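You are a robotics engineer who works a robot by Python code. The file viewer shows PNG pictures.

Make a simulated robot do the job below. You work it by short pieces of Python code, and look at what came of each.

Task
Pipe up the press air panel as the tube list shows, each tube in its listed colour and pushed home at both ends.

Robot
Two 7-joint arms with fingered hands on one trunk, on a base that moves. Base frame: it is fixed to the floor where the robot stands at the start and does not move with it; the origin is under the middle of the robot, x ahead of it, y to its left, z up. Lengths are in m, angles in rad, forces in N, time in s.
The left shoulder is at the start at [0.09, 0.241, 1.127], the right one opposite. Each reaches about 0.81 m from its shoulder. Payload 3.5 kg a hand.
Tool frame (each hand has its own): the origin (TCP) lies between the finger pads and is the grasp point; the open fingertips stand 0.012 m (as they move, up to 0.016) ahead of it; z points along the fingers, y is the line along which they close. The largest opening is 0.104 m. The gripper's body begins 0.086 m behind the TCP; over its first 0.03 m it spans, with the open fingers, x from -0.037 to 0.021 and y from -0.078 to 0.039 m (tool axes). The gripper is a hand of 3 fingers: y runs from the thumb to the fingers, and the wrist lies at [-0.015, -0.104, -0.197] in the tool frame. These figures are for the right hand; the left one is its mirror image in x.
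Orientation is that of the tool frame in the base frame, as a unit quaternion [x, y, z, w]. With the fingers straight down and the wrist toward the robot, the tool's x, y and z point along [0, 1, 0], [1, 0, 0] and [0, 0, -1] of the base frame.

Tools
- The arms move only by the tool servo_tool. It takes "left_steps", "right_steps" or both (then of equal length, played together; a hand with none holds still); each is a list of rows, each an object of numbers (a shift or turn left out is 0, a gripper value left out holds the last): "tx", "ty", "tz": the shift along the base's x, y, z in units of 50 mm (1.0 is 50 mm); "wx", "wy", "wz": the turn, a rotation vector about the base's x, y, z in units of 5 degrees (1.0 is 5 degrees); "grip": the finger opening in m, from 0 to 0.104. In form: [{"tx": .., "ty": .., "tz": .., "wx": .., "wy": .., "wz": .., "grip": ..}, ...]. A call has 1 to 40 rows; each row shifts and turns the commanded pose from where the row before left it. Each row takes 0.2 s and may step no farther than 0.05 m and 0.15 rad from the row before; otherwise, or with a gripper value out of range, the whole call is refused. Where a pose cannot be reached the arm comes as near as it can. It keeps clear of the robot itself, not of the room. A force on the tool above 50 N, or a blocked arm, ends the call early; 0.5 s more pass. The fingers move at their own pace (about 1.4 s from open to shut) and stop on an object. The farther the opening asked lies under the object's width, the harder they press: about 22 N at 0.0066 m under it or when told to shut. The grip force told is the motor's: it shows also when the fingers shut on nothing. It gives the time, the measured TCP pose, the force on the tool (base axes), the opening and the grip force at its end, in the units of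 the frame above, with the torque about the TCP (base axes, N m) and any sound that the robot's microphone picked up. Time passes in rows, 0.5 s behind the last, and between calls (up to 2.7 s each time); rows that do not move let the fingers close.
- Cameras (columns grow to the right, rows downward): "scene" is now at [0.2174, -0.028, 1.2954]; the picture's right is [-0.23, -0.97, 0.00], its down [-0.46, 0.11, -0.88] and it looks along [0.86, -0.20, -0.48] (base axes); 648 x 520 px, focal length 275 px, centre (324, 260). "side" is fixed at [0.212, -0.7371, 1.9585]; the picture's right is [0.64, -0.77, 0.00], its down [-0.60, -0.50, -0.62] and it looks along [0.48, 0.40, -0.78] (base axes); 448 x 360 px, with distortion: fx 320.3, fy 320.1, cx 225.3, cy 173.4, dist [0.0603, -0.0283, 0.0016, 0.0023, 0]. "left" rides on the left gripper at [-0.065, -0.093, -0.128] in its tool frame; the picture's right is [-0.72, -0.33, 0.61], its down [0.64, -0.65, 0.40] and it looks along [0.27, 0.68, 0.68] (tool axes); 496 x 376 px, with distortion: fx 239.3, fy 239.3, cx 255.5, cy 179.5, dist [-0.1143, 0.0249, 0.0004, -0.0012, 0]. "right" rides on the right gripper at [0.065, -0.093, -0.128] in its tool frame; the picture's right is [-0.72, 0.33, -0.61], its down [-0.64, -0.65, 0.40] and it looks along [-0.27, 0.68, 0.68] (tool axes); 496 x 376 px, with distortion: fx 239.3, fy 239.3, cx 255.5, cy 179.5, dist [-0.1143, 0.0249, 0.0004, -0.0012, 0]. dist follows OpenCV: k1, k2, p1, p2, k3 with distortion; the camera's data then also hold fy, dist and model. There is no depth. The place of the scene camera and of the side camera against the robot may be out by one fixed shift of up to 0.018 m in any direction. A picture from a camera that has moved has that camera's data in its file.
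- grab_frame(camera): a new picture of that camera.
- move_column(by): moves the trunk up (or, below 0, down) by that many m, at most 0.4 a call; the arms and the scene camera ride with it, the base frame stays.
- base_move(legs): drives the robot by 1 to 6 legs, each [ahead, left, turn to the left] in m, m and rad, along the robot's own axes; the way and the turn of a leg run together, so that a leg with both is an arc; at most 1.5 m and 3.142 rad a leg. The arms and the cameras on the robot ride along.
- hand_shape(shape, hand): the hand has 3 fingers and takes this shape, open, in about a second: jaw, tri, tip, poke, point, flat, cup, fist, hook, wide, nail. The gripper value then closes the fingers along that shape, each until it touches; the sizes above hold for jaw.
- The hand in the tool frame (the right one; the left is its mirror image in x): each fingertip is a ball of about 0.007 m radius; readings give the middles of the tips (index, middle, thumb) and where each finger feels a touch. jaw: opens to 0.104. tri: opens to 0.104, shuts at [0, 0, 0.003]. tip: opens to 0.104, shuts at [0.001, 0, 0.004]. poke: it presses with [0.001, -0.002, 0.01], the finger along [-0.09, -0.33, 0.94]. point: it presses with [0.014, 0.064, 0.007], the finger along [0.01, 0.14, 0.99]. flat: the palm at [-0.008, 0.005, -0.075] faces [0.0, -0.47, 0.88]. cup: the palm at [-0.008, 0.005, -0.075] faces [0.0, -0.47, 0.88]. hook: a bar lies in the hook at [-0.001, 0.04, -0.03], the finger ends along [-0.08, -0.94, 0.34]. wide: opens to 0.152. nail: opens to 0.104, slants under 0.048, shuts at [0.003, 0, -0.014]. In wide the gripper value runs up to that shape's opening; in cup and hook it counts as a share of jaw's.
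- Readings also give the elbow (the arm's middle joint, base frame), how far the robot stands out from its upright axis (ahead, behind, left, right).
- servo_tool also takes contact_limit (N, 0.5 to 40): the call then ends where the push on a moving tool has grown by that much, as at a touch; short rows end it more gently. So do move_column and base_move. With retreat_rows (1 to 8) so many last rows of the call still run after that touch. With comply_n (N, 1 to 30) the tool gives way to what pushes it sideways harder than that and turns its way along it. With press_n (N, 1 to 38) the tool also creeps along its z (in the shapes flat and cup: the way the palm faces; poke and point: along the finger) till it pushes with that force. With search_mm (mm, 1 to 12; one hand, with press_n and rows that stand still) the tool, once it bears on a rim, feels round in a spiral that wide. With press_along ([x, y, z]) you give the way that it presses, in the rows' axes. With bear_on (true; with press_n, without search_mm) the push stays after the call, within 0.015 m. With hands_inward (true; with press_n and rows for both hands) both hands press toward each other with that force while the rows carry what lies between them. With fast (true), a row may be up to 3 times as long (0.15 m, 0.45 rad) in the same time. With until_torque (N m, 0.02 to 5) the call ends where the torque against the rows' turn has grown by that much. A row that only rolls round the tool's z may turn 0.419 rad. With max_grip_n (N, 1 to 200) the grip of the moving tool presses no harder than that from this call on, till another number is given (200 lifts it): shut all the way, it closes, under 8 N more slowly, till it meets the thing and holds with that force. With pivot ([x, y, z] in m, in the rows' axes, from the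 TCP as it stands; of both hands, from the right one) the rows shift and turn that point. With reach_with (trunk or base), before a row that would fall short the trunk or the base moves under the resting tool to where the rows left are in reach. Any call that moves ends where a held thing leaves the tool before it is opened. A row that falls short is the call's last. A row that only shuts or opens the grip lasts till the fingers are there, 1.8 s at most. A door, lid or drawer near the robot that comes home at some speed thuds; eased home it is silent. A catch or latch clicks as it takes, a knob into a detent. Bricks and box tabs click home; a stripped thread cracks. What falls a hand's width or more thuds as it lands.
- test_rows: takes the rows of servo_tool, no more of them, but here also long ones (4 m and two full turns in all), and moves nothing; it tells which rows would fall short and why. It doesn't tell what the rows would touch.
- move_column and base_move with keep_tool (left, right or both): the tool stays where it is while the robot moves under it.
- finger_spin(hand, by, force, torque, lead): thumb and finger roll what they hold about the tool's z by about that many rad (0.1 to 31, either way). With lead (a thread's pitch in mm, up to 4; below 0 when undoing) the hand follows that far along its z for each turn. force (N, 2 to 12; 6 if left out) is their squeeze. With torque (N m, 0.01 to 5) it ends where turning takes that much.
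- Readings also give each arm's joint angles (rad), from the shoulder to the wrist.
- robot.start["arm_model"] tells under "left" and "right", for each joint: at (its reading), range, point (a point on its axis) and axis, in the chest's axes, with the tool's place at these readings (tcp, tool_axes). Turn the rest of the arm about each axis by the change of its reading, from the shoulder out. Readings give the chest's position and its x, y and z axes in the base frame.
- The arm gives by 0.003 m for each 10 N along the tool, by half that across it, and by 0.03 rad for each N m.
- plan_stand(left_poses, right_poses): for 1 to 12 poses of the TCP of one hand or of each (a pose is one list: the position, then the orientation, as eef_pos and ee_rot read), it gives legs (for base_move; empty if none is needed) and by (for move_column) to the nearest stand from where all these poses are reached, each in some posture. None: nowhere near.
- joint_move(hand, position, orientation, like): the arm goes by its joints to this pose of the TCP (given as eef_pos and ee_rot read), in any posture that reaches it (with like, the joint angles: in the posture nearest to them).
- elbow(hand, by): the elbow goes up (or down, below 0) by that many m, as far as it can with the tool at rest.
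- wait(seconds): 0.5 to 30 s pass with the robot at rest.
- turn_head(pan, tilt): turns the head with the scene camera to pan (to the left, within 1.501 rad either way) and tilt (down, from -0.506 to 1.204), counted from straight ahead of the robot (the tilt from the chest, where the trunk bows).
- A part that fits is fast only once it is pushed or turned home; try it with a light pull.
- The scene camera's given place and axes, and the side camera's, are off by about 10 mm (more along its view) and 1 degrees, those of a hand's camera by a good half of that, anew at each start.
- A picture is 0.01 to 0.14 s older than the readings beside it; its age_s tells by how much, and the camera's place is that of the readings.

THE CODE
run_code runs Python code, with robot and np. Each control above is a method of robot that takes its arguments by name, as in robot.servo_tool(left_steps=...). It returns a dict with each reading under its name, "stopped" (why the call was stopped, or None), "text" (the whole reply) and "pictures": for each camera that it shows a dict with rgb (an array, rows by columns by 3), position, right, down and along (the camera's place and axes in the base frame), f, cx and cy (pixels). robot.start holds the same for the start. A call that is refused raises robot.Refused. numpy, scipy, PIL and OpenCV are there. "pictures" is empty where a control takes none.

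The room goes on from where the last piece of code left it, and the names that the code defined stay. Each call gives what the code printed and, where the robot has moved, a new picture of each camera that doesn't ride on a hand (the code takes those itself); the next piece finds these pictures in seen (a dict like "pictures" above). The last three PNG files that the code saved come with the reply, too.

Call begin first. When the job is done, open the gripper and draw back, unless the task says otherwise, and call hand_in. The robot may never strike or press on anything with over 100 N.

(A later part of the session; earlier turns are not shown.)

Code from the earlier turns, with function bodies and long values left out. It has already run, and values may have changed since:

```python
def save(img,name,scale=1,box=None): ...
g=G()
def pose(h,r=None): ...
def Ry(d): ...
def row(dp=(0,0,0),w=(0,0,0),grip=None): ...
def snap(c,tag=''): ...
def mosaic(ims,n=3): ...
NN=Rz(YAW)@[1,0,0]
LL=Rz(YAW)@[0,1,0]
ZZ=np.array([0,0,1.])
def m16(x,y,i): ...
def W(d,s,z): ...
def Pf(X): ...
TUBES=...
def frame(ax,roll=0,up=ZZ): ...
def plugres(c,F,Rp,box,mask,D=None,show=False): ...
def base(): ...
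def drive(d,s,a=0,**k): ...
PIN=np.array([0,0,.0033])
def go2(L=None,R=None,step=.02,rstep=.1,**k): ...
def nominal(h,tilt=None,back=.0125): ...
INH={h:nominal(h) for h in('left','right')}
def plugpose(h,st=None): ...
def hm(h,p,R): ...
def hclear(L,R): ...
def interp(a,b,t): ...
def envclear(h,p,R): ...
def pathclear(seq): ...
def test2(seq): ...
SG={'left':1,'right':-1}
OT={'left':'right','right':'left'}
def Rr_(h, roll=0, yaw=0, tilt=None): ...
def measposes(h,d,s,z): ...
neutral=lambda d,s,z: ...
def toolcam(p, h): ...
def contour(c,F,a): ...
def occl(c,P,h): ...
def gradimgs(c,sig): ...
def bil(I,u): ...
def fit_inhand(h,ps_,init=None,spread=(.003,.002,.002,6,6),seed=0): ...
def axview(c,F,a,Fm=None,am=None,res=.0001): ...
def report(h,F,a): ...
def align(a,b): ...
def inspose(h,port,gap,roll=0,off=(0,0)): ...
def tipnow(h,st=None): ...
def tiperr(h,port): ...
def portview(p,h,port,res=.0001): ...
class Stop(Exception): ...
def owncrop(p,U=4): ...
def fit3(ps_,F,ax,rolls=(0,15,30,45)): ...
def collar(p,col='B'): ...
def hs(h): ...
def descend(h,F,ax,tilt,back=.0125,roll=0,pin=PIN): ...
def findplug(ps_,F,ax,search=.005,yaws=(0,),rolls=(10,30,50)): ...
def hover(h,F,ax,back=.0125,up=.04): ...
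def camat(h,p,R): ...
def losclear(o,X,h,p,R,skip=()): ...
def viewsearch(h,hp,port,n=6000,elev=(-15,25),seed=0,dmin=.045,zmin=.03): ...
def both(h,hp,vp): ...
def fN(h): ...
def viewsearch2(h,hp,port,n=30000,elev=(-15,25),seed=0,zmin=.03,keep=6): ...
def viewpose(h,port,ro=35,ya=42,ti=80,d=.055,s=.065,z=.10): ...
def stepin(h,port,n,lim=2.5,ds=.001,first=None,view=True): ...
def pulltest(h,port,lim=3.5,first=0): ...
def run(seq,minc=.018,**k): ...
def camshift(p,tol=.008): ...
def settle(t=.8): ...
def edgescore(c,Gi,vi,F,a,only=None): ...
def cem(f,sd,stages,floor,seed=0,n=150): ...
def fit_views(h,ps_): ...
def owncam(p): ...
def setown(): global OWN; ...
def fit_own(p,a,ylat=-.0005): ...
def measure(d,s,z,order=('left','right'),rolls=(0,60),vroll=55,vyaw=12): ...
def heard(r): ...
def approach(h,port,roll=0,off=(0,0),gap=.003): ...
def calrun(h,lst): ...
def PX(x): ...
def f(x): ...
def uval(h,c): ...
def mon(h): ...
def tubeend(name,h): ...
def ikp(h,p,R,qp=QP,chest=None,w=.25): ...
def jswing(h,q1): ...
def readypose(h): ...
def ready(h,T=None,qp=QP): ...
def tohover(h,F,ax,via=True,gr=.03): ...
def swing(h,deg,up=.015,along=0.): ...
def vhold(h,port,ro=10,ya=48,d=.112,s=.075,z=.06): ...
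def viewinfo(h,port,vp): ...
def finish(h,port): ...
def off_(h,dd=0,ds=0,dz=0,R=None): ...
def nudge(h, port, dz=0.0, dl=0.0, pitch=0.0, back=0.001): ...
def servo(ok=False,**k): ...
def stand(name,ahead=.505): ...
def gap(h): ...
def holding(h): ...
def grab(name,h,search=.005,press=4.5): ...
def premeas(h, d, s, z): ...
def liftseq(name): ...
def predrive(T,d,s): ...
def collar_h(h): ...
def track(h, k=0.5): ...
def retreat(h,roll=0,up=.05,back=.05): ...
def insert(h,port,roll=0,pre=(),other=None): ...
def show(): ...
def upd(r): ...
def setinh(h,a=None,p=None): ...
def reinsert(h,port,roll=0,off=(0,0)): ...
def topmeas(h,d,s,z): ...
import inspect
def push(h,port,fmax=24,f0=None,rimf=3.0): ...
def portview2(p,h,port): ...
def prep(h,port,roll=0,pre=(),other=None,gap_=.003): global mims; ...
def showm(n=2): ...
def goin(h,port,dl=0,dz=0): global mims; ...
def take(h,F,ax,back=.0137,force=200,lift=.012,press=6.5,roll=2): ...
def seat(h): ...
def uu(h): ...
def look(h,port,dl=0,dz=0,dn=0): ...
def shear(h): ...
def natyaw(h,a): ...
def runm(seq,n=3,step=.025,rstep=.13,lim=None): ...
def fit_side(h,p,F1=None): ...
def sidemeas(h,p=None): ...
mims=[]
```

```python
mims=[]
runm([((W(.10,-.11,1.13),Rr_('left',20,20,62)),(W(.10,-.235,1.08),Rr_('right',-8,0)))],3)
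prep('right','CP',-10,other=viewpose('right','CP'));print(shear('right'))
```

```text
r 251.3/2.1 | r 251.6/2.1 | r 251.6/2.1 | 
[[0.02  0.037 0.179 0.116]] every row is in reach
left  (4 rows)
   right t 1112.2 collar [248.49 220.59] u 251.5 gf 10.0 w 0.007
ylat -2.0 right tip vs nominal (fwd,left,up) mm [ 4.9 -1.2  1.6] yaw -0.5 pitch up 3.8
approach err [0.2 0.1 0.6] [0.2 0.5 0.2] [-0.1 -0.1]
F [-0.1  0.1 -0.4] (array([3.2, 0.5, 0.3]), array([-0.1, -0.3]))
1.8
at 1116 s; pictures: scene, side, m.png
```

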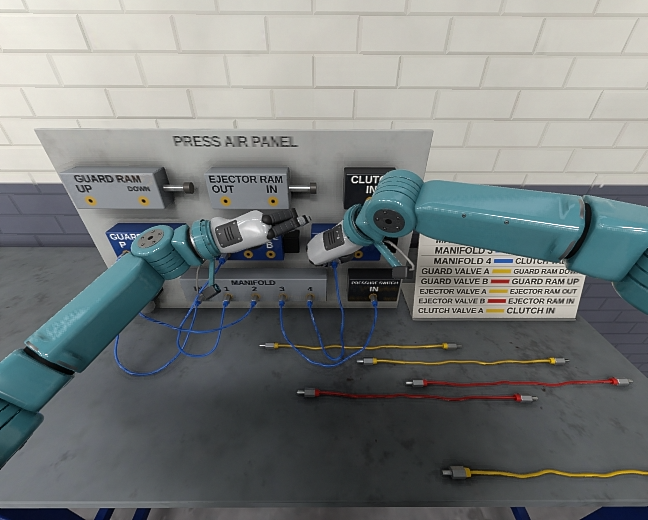

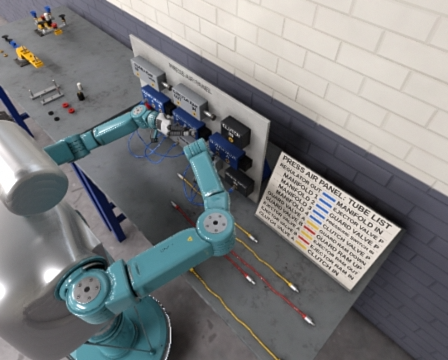

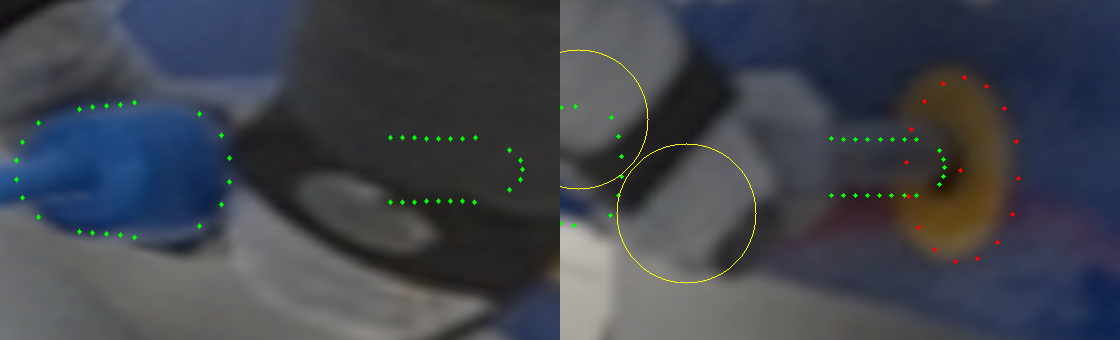

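```python
goin('right','CP',0,-1.2);showm()
```

```text
[ 1.9  0.1 -1.1] [-0.2 -0.2 -0.1] 10;  [ 0.9 -1.1 -1.5] [ 0.4 -0.1 -0.3] 10;  [-1.2 -0.8 -1.7] [ 0.2 -0.8  0. ] 10;  [-2.1 -0.9 -1.3] [ 1.8 -1.6  0.3] 22;  [-2.3 -1.3 -1.3] [ 3.  -1.8  0.2] 22;  [-2.2 -1.8 -1.5] [ 2.3 -1.7  0.5] 22;  [-4.3 -1.9 -1.2] [ 3.6 -0.9  0.1] 22;  [-6.1 -0.8 -0.8] [ 3.3 -0.8  0.4] 22;  [-6.6 -1.6 -0.4] [ 5.3 -0.4  0.8] 22;  [-7.  -1.  -0.8] [7.6 0.1 0.6] 22;  [-9.1 -0.   0.5] [9.2 0.  0.8] 22;  [-11.2   0.6  -1.4] [13.1 -0.1  2.4] 22;SOUND: heard: snap
  [-14.   -0.1  -1.1] [ 9.7 -0.3  1.9] 22;
snap
eased [-14.2  -2.4  -1.8] [1.3 0.5 3. ]
pull [-13.8  -2.7  -1.7] [-1.5  1.   2.5]
pull [-12.6  -1.6  -2.5] [-1.9  0.9  3.1]
pull [-12.5  -1.5  -2.4] [-4.   1.1  2.8]
pull ok True
at 1134 s; pictures: scene, side, m.png
```

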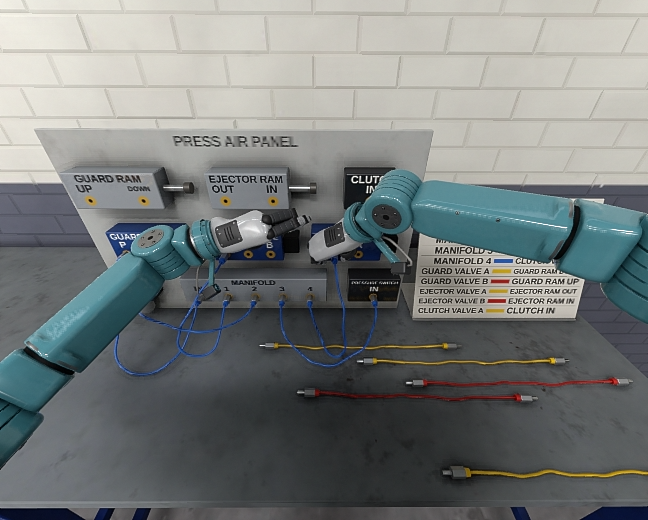

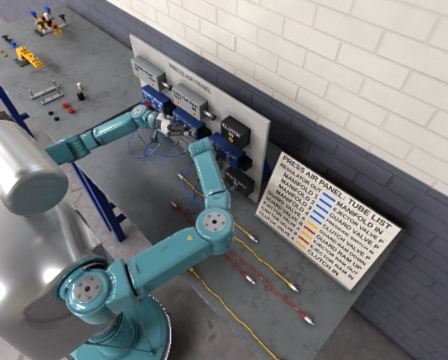

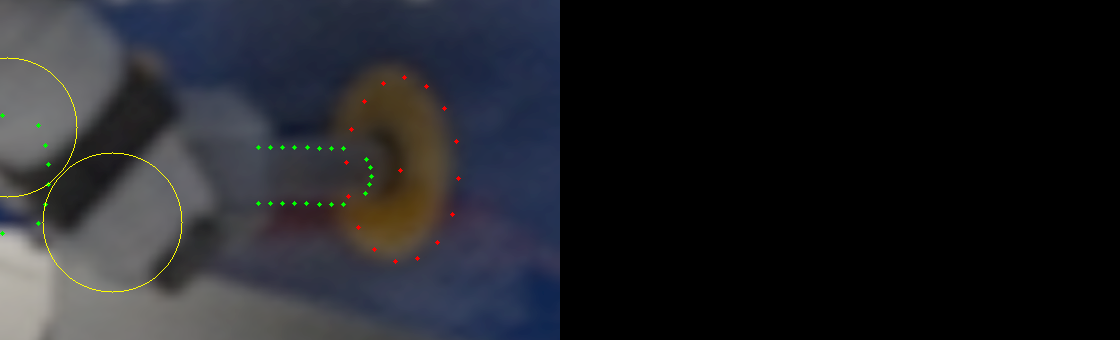

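```python
run([((W(.13,-.09,1.18),Rr_('left',20,20,62)),None)],step=.025,rstep=.13)
retreat('right',-10)
run([((W(.19,-.07,1.15),Rr_('left',0,0)),(W(.19,-.31,1.15),Rr_('right',0,0)))],step=.035,rstep=.14)
COL='Y';ims=[];fims=[]
stand('Y3');ready('left');ready('right');settle(.5)
ps=snap('scene');save(ps['rgb'],'s.png',2);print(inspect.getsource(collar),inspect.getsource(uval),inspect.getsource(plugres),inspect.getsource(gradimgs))
```

```text
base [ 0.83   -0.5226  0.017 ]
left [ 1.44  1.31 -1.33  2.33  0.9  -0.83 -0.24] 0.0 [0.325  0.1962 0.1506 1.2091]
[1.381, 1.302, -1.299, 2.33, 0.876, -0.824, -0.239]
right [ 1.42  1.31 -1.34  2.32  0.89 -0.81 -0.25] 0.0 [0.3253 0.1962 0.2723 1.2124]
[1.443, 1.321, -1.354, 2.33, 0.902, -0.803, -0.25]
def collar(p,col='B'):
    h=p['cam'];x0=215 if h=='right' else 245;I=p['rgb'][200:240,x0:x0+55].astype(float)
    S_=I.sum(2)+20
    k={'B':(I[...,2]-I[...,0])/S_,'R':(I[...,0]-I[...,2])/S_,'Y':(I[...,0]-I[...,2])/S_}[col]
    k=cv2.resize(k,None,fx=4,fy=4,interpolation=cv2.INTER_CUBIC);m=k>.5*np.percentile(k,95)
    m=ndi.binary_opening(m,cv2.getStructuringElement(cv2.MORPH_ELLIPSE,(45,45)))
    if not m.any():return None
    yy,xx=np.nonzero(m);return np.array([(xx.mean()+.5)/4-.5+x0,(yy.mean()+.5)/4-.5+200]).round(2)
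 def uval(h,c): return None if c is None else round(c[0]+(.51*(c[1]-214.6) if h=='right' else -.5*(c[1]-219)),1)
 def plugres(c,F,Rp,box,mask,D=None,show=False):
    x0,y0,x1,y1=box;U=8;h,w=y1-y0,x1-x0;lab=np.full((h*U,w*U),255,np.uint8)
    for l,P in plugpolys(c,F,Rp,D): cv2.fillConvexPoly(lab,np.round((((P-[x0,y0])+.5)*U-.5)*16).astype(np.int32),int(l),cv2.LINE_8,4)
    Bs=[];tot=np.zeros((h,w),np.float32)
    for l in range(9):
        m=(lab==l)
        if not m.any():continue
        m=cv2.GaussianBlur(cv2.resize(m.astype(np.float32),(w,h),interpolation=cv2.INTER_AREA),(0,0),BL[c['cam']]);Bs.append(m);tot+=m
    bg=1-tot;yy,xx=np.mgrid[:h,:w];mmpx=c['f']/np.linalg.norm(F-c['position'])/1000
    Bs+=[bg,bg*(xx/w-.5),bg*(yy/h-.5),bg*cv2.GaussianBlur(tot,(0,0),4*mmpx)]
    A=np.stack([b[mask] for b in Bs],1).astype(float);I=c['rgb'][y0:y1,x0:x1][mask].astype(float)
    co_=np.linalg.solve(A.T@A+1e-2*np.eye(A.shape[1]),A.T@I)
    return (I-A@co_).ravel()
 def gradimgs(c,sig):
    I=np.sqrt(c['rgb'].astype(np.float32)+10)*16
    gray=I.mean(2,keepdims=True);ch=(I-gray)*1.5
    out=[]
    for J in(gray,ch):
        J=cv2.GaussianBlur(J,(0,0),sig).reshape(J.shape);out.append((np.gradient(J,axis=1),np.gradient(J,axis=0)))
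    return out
at 1146 s; pictures: scene, side, s.png
```

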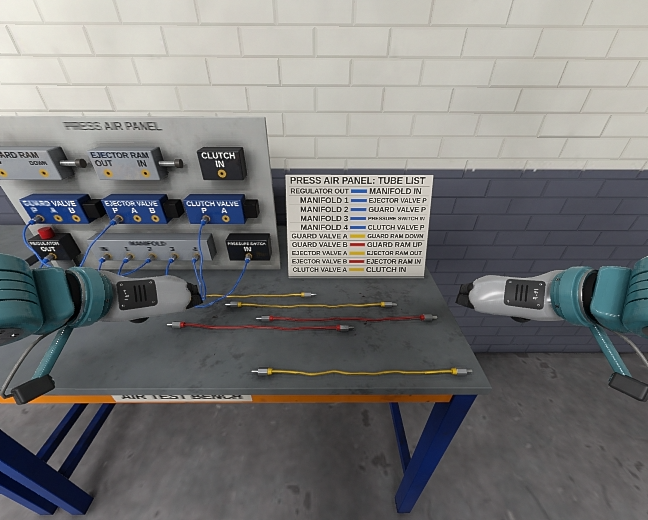

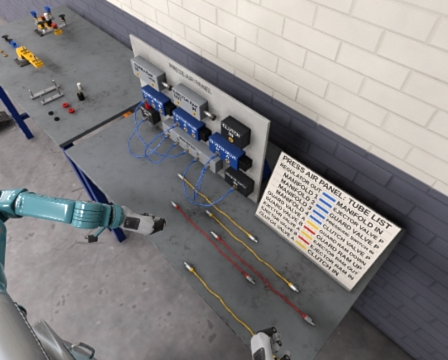

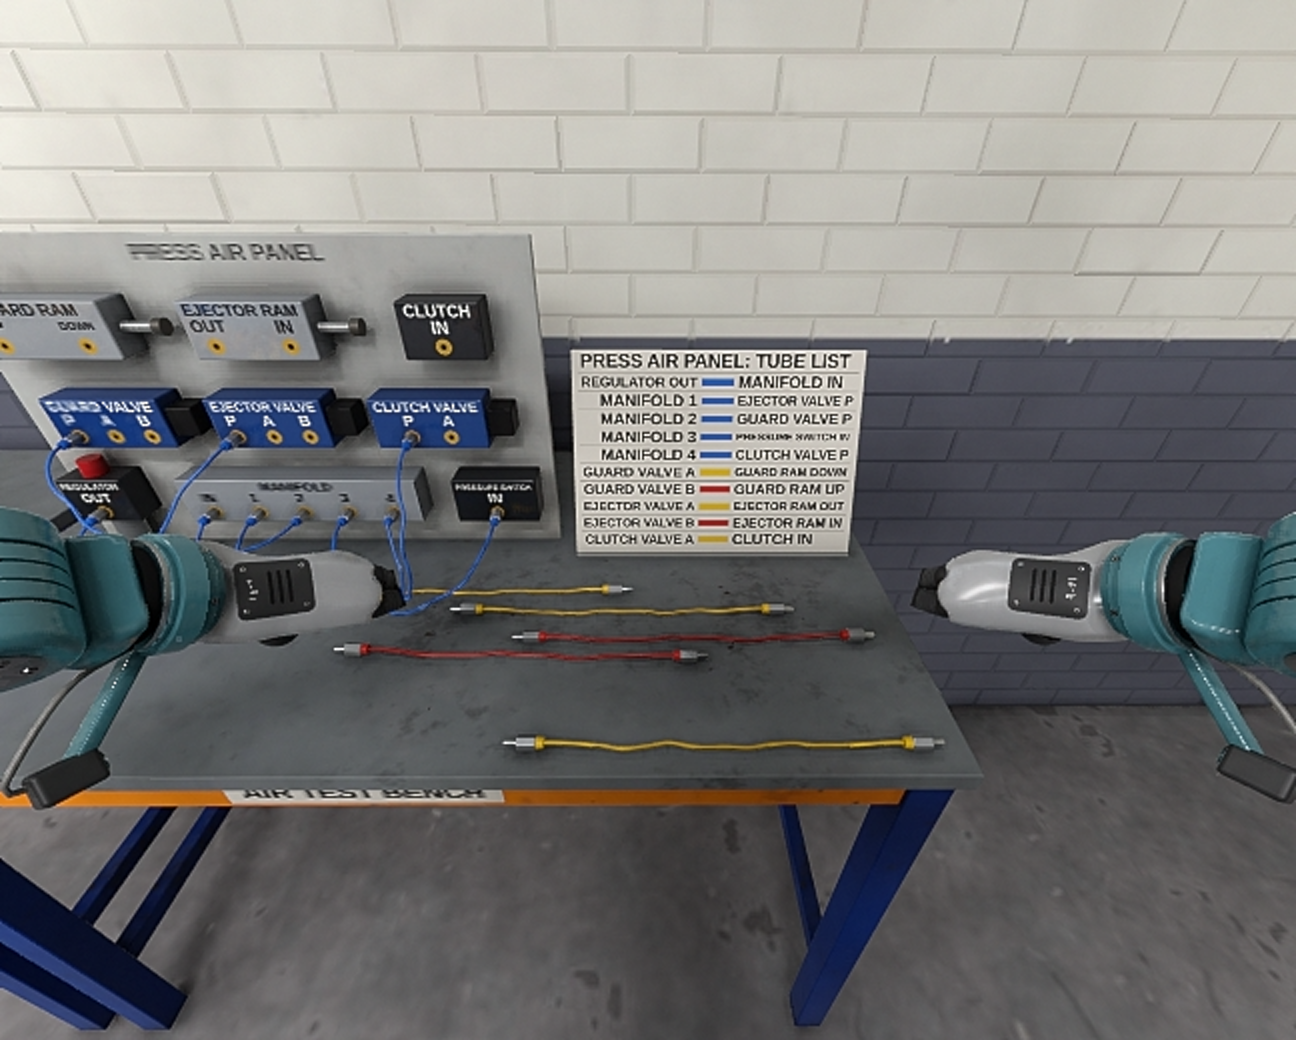

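```python
BACK={'right':.0115,'left':.0127}
def grab(name,h,search=.005,press=5.,roll=0):
    ps=snap('scene');F,ax=tubeend(name,h)
    tohover(h,F,ax);ph=snap(h);F,ax,im=findplug([ph,ps],F,ax,search);fims.append(im)
    F2,_,_=findplug([ps],F,ax,0.,rolls=(30,))
    if np.linalg.norm(F2-F)<.004:F=F+ax*((F2-F)@ax)*.5
    g.Fpick=(F,ax);take(h,F,ax,back=BACK[h],press=press,roll=roll);settle(.5);print('shear',shear(h),uu(h))
grab('Y3','right')
save(mosaic(fims,1),'f.png');save(mosaic(ims,4),'o.png')
```

```text
plug [array([ 0.3287, -0.8101]), array([ 0.3273, -0.8122])] yaw -89.5 roll 37 e 10.1
plug [array([ 0.3272, -0.8122])] yaw -89.0 roll 38 e 11.1
touch at [-0.8  0.6 -1.7] True [None, None, [0.0022, -0.0281, 0.0118]]
pressed [ 0.6 -0.2  3.8] [[0.0028, 0.0242, 0.0125], None, [0.0034, -0.0269, 0.0121]] [[-0.0002, 0.0226, 0.003], [-0.0097, -0.0038, -0.0464], [-0.0006, -0.0237, 0.0035]]
[-0.8 -0.2  4.8] [[0.0005, 0.0078, 0.0056], None, [0.0001, -0.0079, 0.0027]] [[-0.0002, 0.0109, 0.0042], [-0.0088, -0.0031, -0.0484], [0.0003, -0.0134, 0.0026]]
   right t 1155.2 collar [248.71 216.66] u 249.8 gf 21.7 w 0.0099
   right t 1156.8 collar [248.72 217.17] u 250.0 gf 10.2 w 0.0092
[[0.0014, 0.0064, 0.0042], None, [-0.0002, -0.0094, 0.0028]] [[0.0008, 0.0107, 0.0039], [-0.0081, -0.0019, -0.0579], [0.0, -0.0147, 0.0016]]
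shear 0.8 (250.1, array([248.75, 217.17]))
at 1157 s; pictures: scene, side, f.png, o.png
```

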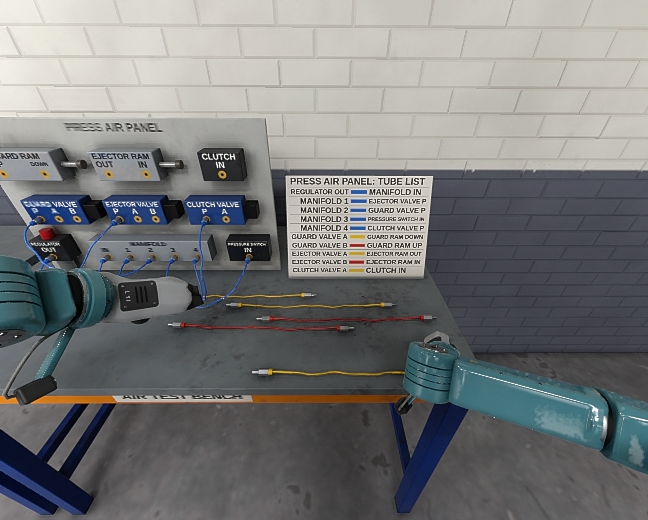

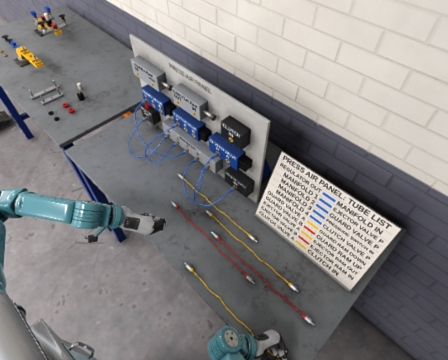

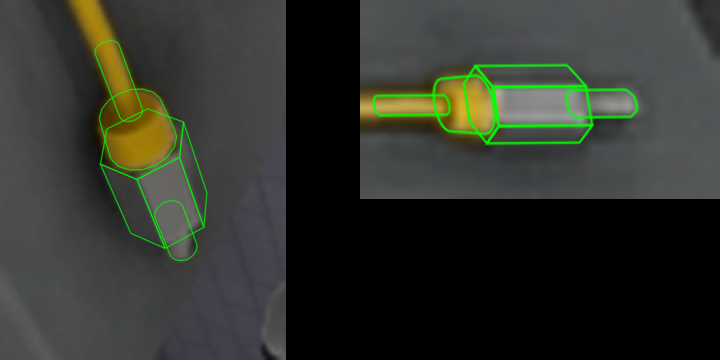

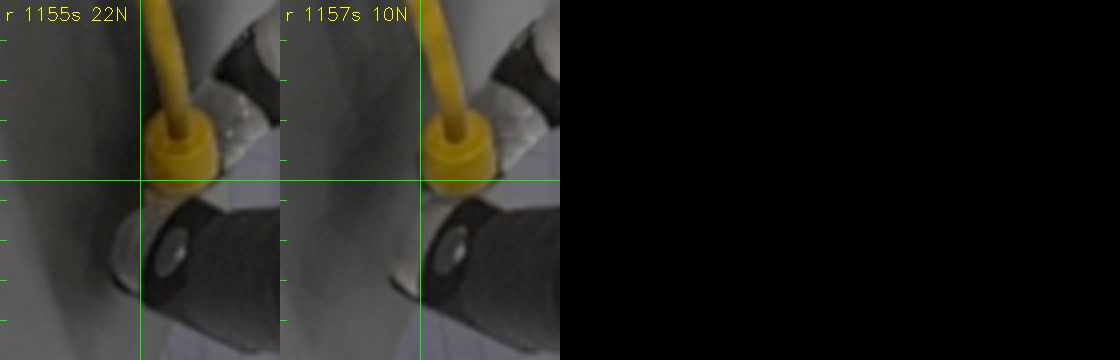

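```python
mims=[setinh('right',natyaw('right',nominal('right')[1]),snap('right'))];showm()
S=[]
for i in range(8):
    r=servo(right_steps=[row(ZZ*.0004)]);S.append(seat('right'))
print(S,np.mean(S),uu('right'))
```

```text
ylat -0.9 right tip vs nominal (fwd,left,up) mm [ 3.3 -1.1 -0.9] yaw -2.4 pitch up 0.0
[-1.0, -0.4, -1.1, -2.3, -0.0, -1.3, -1.6, -1.3] -1.125 (250.2, array([248.91, 217.16]))
at 1160 s; pictures: scene, side, m.png
```

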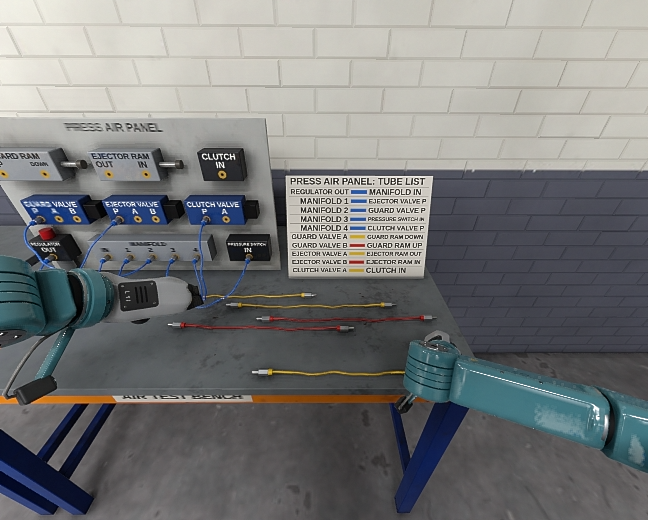

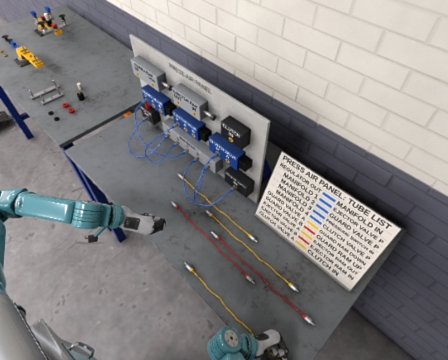

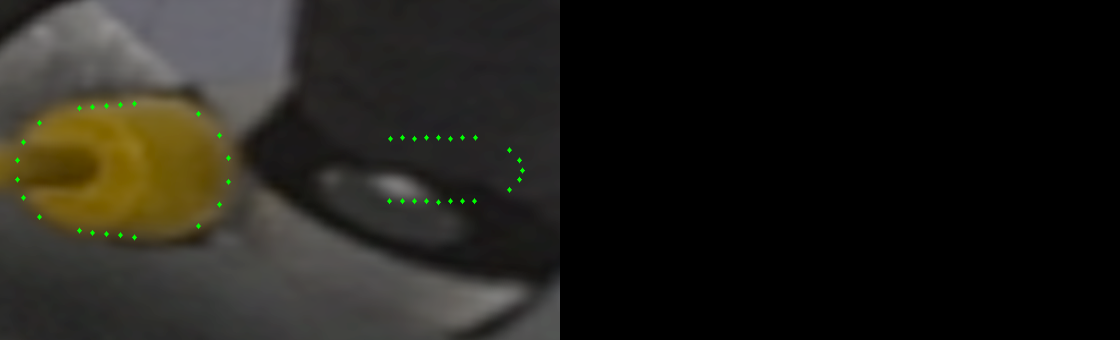

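```python
def seat2(h,p=None):
    p=p or snap(h);a=natyaw(h,nominal(h)[1]);yl=np.mean(g.lat[h][-3:]);F,_=fit_own(p,a,yl);u=nominal(h)[2];ft=np.array(g.st[h+'_fingertips'])
    m=(ft[0]+ft[2])/2;return 'seat %.1f (plug %.1f tips %.1f) behind front %.1f'%((F-m)@u*1000,F@u*1000,m@u*1000,(F-m)@a*1000)
print(PIN,seat2('right'))
def reseat(h,op=.019,press=5.,lift=.012):
    r=servo(**{h+'_steps':[row([0,0,-.002])]*14},contact_limit=2);print(bool(r['stopped']),Pf(pose(h)[0]))
    r=servo(**{h+'_steps':[row(grip=op),row()]});print(r[h+'_fingertips'],fN(h))
    r=servo(**{h+'_steps':[row()]*4},press_n=press,press_along=[0,0,-1]);print('pressed',fN(h),r.get(h+'_touch'),r[h+'_fingertips'],Pf(pose(h)[0]))
    r=servo(**{h+'_steps':[row(grip=0.),row(),row(),row()]},max_grip_n=200);print(fN(h),r.get(h+'_touch'),r[h+'_fingertips']);mon(h)
    r=servo(**{h+'_steps':[row([0,0,.002])]*2+[row([0,0,(lift-.004)/2])]*2+[row()]});settle(.5);g.own[h]=mon(h);print(r.get(h+'_touch'),r[h+'_fingertips'],shear(h),seat2(h))
ims=[];reseat('right');save(mosaic(ims,4),'o.png')
```

```text
[0.     0.     0.0033] seat -0.0 (plug -2.3 tips -2.2) behind front 15.1
True [ 0.3294 -0.7968  0.8715]
[[-0.0001, 0.0178, 0.0038], [-0.0074, -0.0019, -0.0551], [0.0004, -0.0175, 0.0029]] [-0.   0.1  0.8]
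pressed [0.5 0.2 3.9] [[0.0029, 0.0178, 0.0124], None, [0.0021, -0.0211, 0.0119]] [[0.0005, 0.016, 0.0033], [-0.0096, -0.0025, -0.0481], [-0.0011, -0.0184, 0.0039]] [ 0.3277 -0.7967  0.8692]
[-1.1  0.1  6.1] [[0.0013, 0.0109, 0.0064], None, [0.0001, -0.0068, 0.0034]] [[0.0004, 0.0136, 0.0051], [-0.0091, -0.0036, -0.0527], [0.0002, -0.0128, 0.0028]]
   right t 1166.2 collar [250.65 213.57] u 250.1 gf 22.1 w 0.007
   right t 1168.1 collar [249.44 216.13] u 250.2 gf 9.8 w 0.0073
[[0.0001, 0.0081, 0.0042], None, [0.0001, -0.0083, 0.0024]] [[-0.0007, 0.0118, 0.0053], [-0.0078, -0.0017, -0.0595], [0.0, -0.0138, 0.0031]] -0.7 seat -0.1 (plug -2.8 tips -2.7) behind front 15.1
at 1168 s; pictures: scene, side, o.png
```

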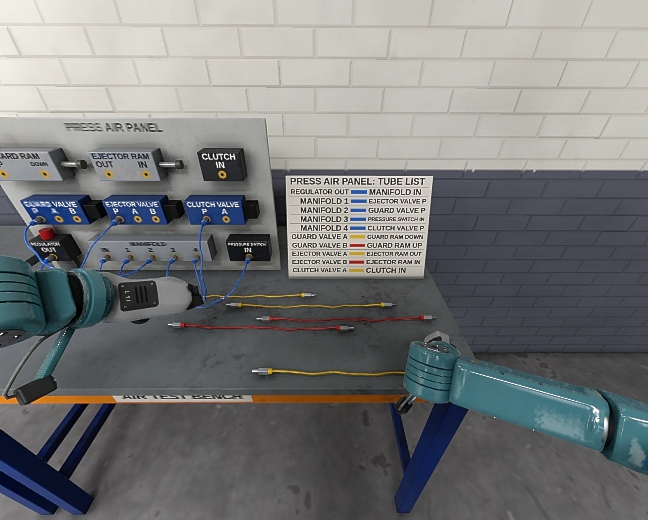

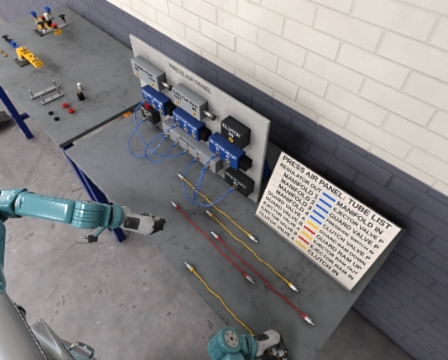

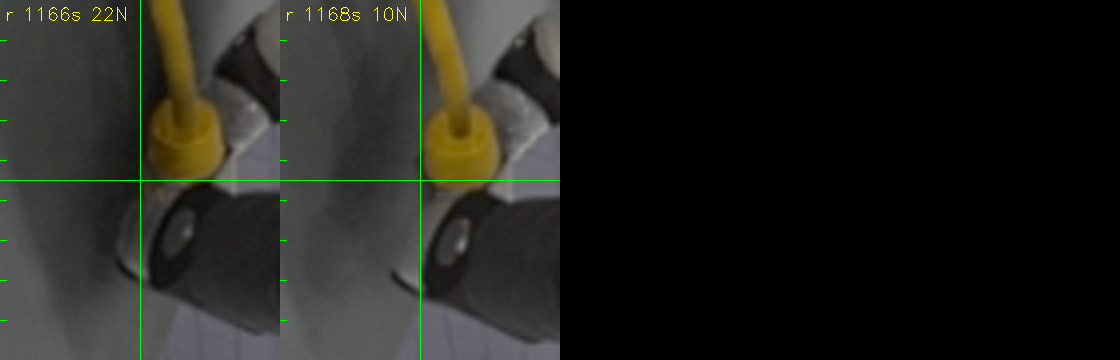

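```python
ims=[];fims=[]
ULIM={'right':248.2,'left':276}
for k in range(2):
    swing('right',20,up=.0075);print(uu('right'),shear('right'))
settle(.5);print(seat2('right'))
if uu('right')[0]<248.6: raise Stop('right creeps')
grab('Y3','left',.0075);print(seat2('left'),uu('right'))
save(mosaic(fims,1),'f.png');save(mosaic(ims,4),'o.png')
```

```text
(250.3, array([249.53, 216.04])) -0.7
(250.3, array([249.56, 216.02])) -0.7
seat 0.1 (plug -2.6 tips -2.7) behind front 14.8
plug [array([ 0.3299, -0.3806]), array([ 0.3263, -0.3798])] yaw 89.4 roll 26 e 13.1
plug [array([ 0.3265, -0.3799])] yaw 88.8 roll 30 e 18.5
touch at [ 0.1  0.4 -1.6] True [[-0.0044, 0.0161, 0.0112], None, None]
pressed [ 0.2 -0.3  3.8] [[-0.0034, 0.0214, 0.0125], None, [-0.0043, -0.0241, 0.0122]] [[0.0004, 0.0199, 0.0025], [0.0084, -0.0037, -0.049], [0.0006, -0.0217, 0.002]]
[-0.4  0.5  5. ] [[-0.0009, 0.0098, 0.0031], None, [0.0, -0.0071, 0.001]] [[-0.0011, 0.0132, 0.0027], [0.0082, -0.0029, -0.0563], [0.0015, -0.0123, 0.0006]]
   left t 1180.3 collar [267.92 215.62] u 269.6 gf 22.2 w 0.0178
   left t 1181.6 collar [269.27 215.76] u 270.9 gf 10.3 w 0.0178
[[-0.001, 0.0079, 0.0028], None, [-0.0011, -0.0086, 0.0023]] [[-0.0011, 0.0132, 0.0027], [0.0075, -0.0021, -0.059], [0.0003, -0.0127, 0.0015]]
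shear 1.4 (270.9, array([269.33, 215.81]))
seat -0.2 (plug -2.0 tips -1.8) behind front 15.0 (250.5, array([250.4 , 214.86]))
at 1182 s; pictures: scene, side, f.png, o.png
```

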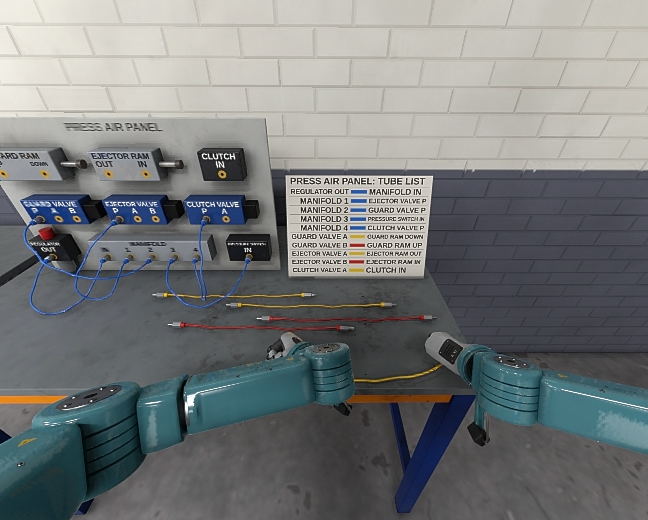

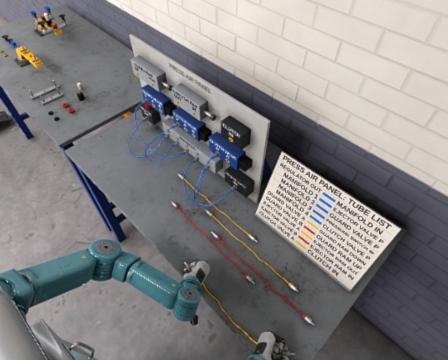

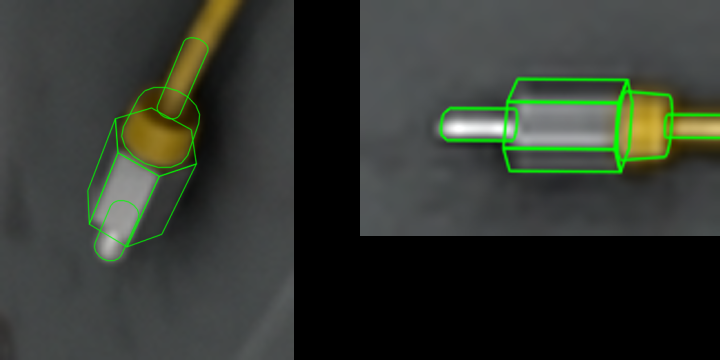

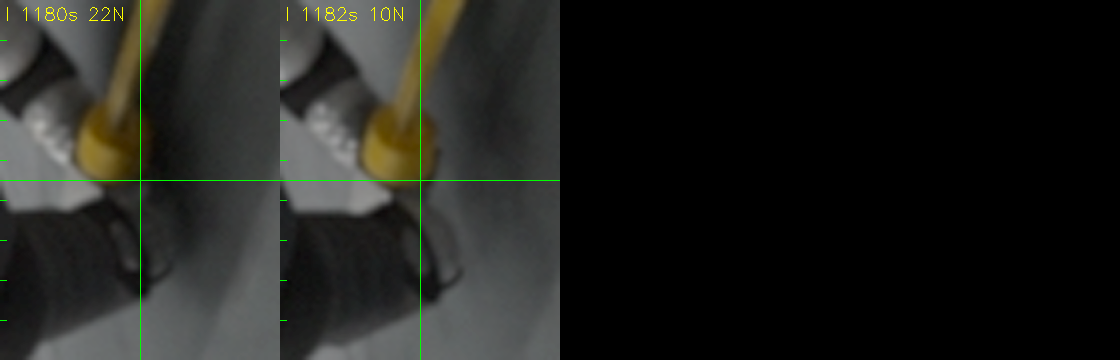

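```python
ims=[];mims=[]
ULIM={'right':248.2,'left':273.6}
def formU(name,dl=0.):
    b=base();L,R=premeas('left',b[0]-.58,b[1]-.055,1.02);(d0,s0),(d1,s1)=TUBES[name];dc,sc=(d0+d1)/2,(s0+s1)/2
    L1,R1=liftseq(name)[0];sh=NN*dl
    seq=[((L1[0]+sh,L1[1]),(R1[0]+sh,R1[1])),((L[0]+LL*.035-ZZ*.03+NN*.02,Rr_('left',0,-15)),(R[0]-LL*.06-NN*.02,Rr_('right',0,-5))),(L,R)]
    runm(seq[:1],4);runm(seq[1:],3)
formU('Y3',.025)
sidemeas('left');mon('right');showm();print(g.st['left_fingertips'])
```

```text
Traceback (most recent call last):
  File "code145", line 8, in <module>
    formU('Y3',.025)
    ~~~~~^^^^^^^^^^^
  File "code145", line 7, in formU
    runm(seq[:1],4);runm(seq[1:],3)
    ~~~~^^^^^^^^^^^
  File "code131", line 8, in runm
    run([(interp(L0,L,k/n),interp(R0,R,k/n))],step=step,rstep=rstep)
    ~~~^^^^^^^^^^^^^^^^^^^^^^^^^^^^^^^^^^^^^^^^^^^^^^^^^^^^^^^^^^^^^
  File "code57", line 5, in run
    if pc[:,0].min()<min(minc,c0-.0015) or pc[:,1].min()<min(.012,e0[0]-.0015) or pc[:,2].min()<min(.004,e0[1]-.001) or (holding('left') and holding('right') and pc[:,3].max()>.37): raise Stop('path not clear\n%s'%pc)
                                                                                                                                                                                      ^^^^^^^^^^^^^^^^^^^^^^^^^^^^^^^^^^^
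Stop: path not clear
[[0.128 0.283 0.007 0.378]]
at 1182 s; pictures: scene, side
```

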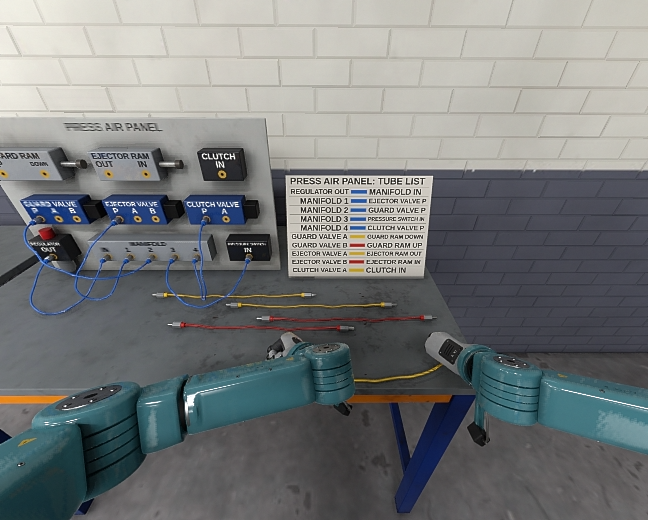

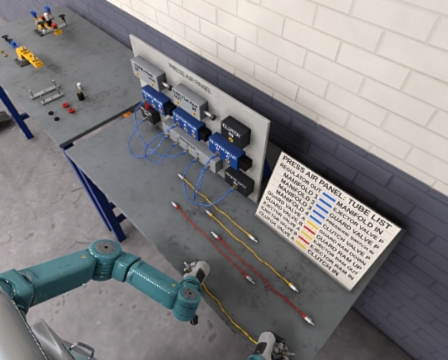

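```python
def run(seq,minc=.018,**k):
    pc=pathclear(seq);c0=hclear(pose('left'),pose('right'));e0=np.min([envclear(h,*pose(h)) for h in SG],0);D0=np.linalg.norm(pose('left')[0]-pose('right')[0])
    if pc[:,0].min()<min(minc,c0-.0015) or pc[:,1].min()<min(.012,e0[0]-.0015) or pc[:,2].min()<min(.004,e0[1]-.001) or (holding('left') and holding('right') and pc[:,3].max()>max(.37,D0)): raise Stop('path not clear\n%s'%pc)
    for s_ in seq:go2(*s_,**k)
formU('Y3',.025)
sidemeas('left');mon('right');showm();print(g.st['left_fingertips'])
```

```text
l 270.6/1.4 r 250.3/-0.2 | l 271.2/1.4 r 250.6/-0.2 | l 270.8/1.4 r 250.7/-0.2 | l 272.8/1.4 r 250.4/-0.2 | 
l 271.1/1.4 r 250.6/-0.2 | l 271.1/1.4 r 250.6/-0.2 | l 271.0/2.1 r 250.8/-0.2 | 
l 273.0/0.9 r 250.8/-0.2 | l 271.3/0.9 r 250.8/-0.2 | l 272.6/-0.3 r 250.8/-0.2 | 
   left t 1194.3 collar [269.11 213.96] u 271.6 gf 9.8 w 0.0151
ylat 1.1 left tip vs nominal (fwd,left,up) mm [ 0.6 -0.9  0.3] yaw 2.6 pitch up -0.0
[(array([-0.8, -2.1, -0.4]), 172), (array([-0.8, -2.1, -0.4]), 172), (array([-0.8, -2.1, -0.4]), 172)]
left tip vs nominal (fwd,left,up) mm [-0.2 -1.5 -1.6] yaw 0.0 pitch up 0.4
ylat 1.1 left tip vs nominal (fwd,left,up) mm [ 0.6 -0.9  0.6] yaw 2.6 pitch up 0.4
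   right t 1194.3 collar [250.46 215.03] u 250.7 gf 10.1 w 0.0093
[[-0.0013, 0.0144, 0.004], [0.0075, -0.0021, -0.059], [-0.0016, -0.0123, 0.0026]]
at 1194 s; pictures: scene, side, m.png
```

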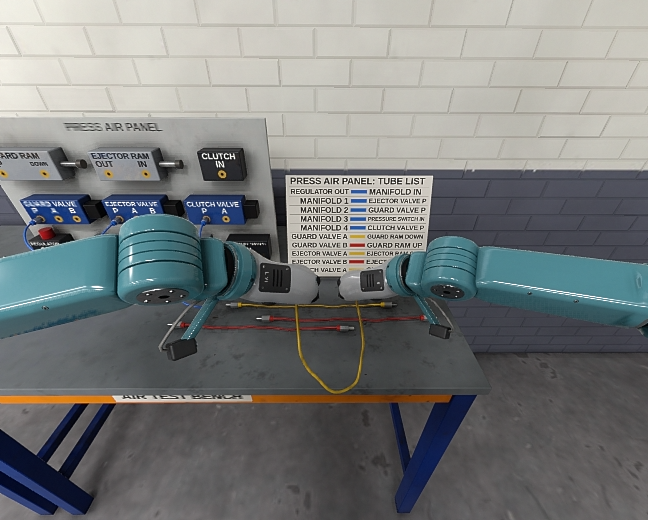

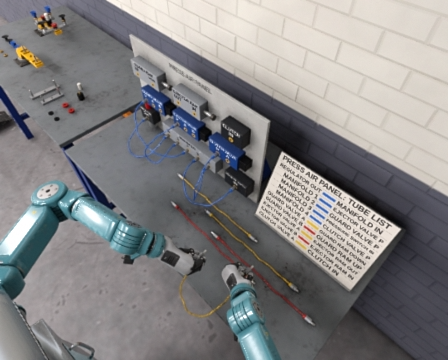

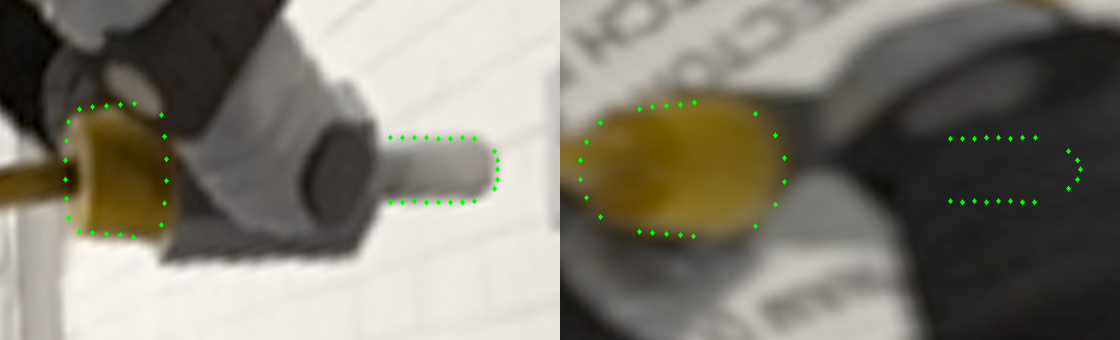

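```python
mims=[]
T=((W(.145,.20,1.15),Rr_('left',0,0)),(W(.135,.04,1.17),Rr_('right',0,0)))
runm([predrive(T,.655,.15)],2)
drive(.72,.15);print(uu('left'),uu('right'))
drive(.655,.15)
runm([((W(.09,.195,1.10),Rr_('left',0,0)),(W(.10,.04,1.14),Rr_('right',0,0)))],2)
prep('left','GA',0);print(uu('right'),shear('left'))
```

```text
l 271.6/-0.2 r 250.5/-0.2 | l 270.9/1.3 r 250.7/-0.2 | 
base [0.723  0.1552 0.5326]
(272.2, array([270.28, 215.16])) (250.0, array([249.73, 215.12]))
base [0.6518 0.1537 0.1316]
l 271.8/0.9 r 250.2/-0.2 | l 271.6/0.9 r 250.2/-0.2 | 
[[0.072 0.032 0.191 0.184]] every row is in reach
left  (3 rows)
   left t 1207.6 collar [270.11 215.69] u 271.8 gf 9.9 w 0.0144
ylat -0.2 left tip vs nominal (fwd,left,up) mm [1.4 0.4 0.3] yaw 2.6 pitch up 0.4
approach err [-0.1 -0.7 -0.2] [0.2 0.1 0.3] [0.1 0.2]
F [-0.2 -0.1  0.2] (array([3.2, 0.5, 0.8]), array([0.1, 0.2]))
(250.2, array([250.34, 214.32])) 0.9
at 1212 s; pictures: scene, side, m.png
```

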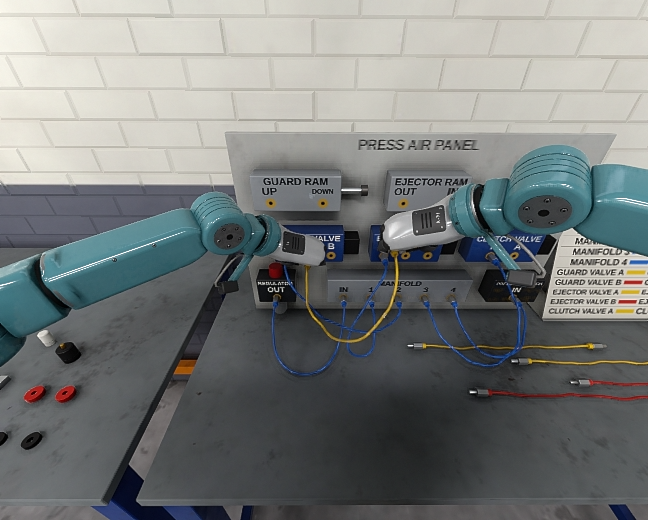

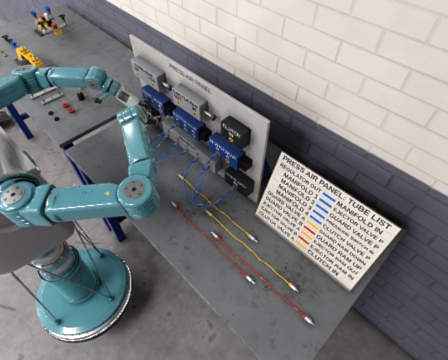

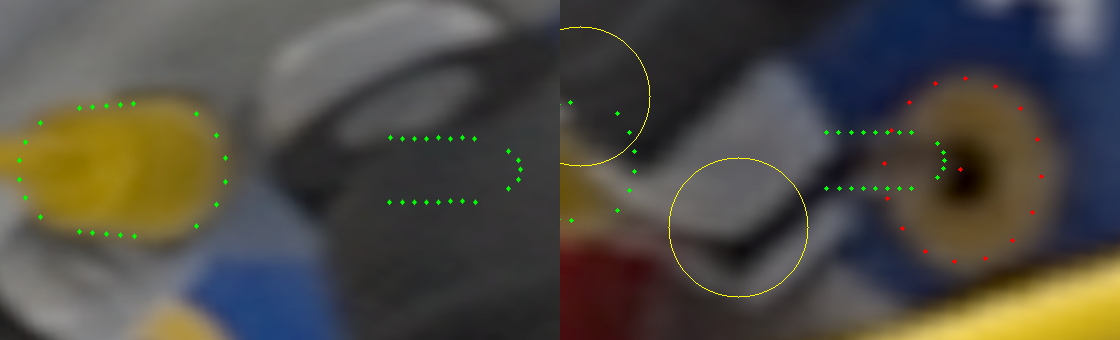

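```python
goin('left','GA',-.9,-.5);showm();print(uu('right'))
```

```text
[ 0.4 -0.4  0.1] [-0.2  0.3 -0.4] 10;  [ 1.5 -0.8 -1.2] [-0.4 -0.3 -0.7] 10;  [-0.7 -1.2 -1. ] [-0.2 -0.2 -0.6] 10;  [-2.2 -0.  -0.8] [ 0.1 -0.3 -0.2] 10;  [-3.7 -0.4  0.1] [ 0.7  1.  -0.3] 10;  [-5.1  0.1  0.5] [ 2.   0.3 -0.3] 10;  [-6.8  0.2 -0.3] [ 3.5  0.9 -0. ] 22;  [-8.8 -0.9  0.9] [ 3.7  0.5 -0.6] 22;  [-10.1  -0.   -0.2] [5.7 0.6 0.6] 22;  [-11.1  -1.3  -0.5] [7.7 1.2 0.9] 22;  [-11.7  -2.5   0.6] [9.5 0.7 0.8] 22;  [-12.8  -2.4   2.1] [12.4  0.7  1.7] 23;SOUND: heard: snap
  [-15.7  -0.3   1.8] [10.2 -0.4  1.1] 22;
snap
eased [-15.4  -0.4  -0.4] [ 0.6 -1.5  1.8]
pull [-15.   -0.   -0.6] [-1.9 -2.8  2.1]
pull [-14.9  -0.1  -0.6] [-2.3 -2.   2.2]
pull [-14.9  -0.   -0.6] [-3.7 -2.1  2.2]
pull ok True
(249.3, array([249.37, 214.5 ]))
at 1231 s; pictures: scene, side, m.png
```

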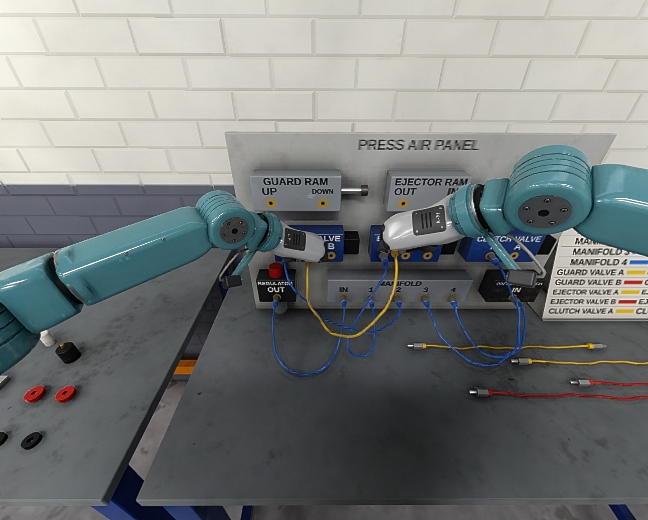

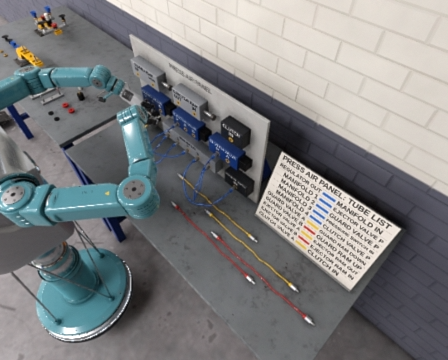

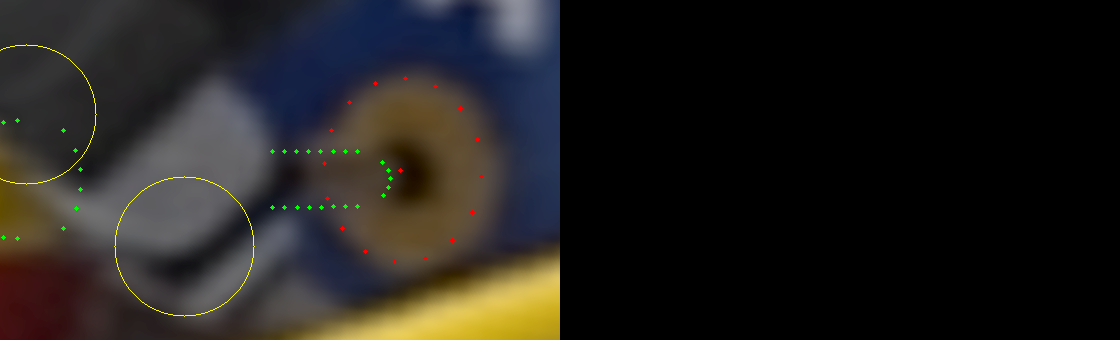

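```python
retreat('left',0);print(uu('right'))
L,R=premeas('right',.10,.20,1.135)
runm([(L,(R[0],Rr_('right',-8,0)))],3)
mims=[];sidemeas('right');print(g.st['right_fingertips'],seat2('right'));showm()
```

```text
(248.9, array([248.18, 215.98]))
r 248.9/2.8 | ['r 247.6/0.4']
Traceback (most recent call last):
  File "code149", line 3, in <module>
    runm([(L,(R[0],Rr_('right',-8,0)))],3)
    ~~~~^^^^^^^^^^^^^^^^^^^^^^^^^^^^^^^^^^
  File "code131", line 13, in runm
    if u is None or (u-lim[h])*SG[h]>0: print(o);raise Stop('creep '+h)
                                                 ^^^^^^^^^^^^^^^^^^^^^^
Stop: creep right
at 1236 s; pictures: scene, side
```

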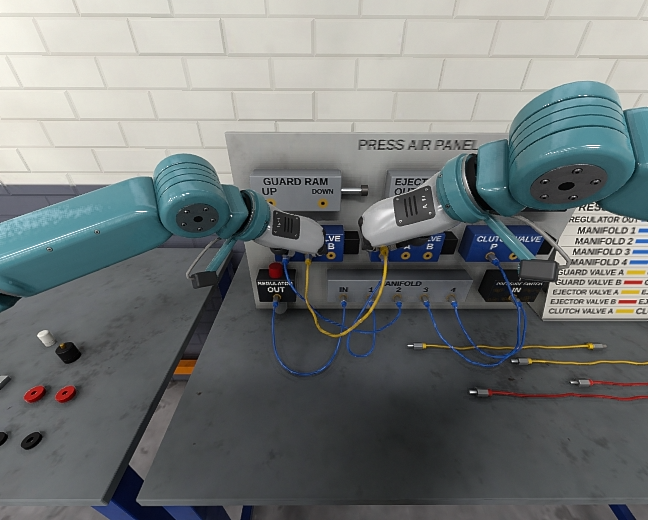

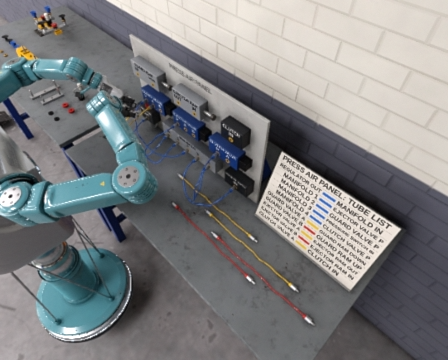

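```python
mims=[];sidemeas('right');print(g.st['right_fingertips'],g.st['right_touch'],seat('right'),seat2('right'));showm()
```

```text
right t 1236.2 collar [247.81 214.28] u 247.6 gf 9.8 w 0.0076
ylat 0.3 right tip vs nominal (fwd,left,up) mm [ 2.2 -0.4 -2.4] yaw -3.4 pitch up 0.0
[(array([-1. , -0.3,  3.6]), 141), (array([-0.6,  2.4, -4.3]), 151), (array([-0.6,  2.4, -4.4]), 151)]
right tip vs nominal (fwd,left,up) mm [1.5 0.4 1.4] yaw 0.0 pitch up 4.4
ylat 0.3 right tip vs nominal (fwd,left,up) mm [ 1.5 -0.1  0.8] yaw -3.0 pitch up 4.4
[[0.001, 0.012, 0.0049], [-0.0078, -0.0017, -0.0595], [0.0006, -0.0129, 0.0024]] [[0.0017, 0.0074, 0.0049], None, [0.0019, -0.0074, 0.0035]] -2.7 seat -0.7 (plug -3.8 tips -3.1) behind front 14.3
at 1236 s; pictures: scene, side, m.png
```

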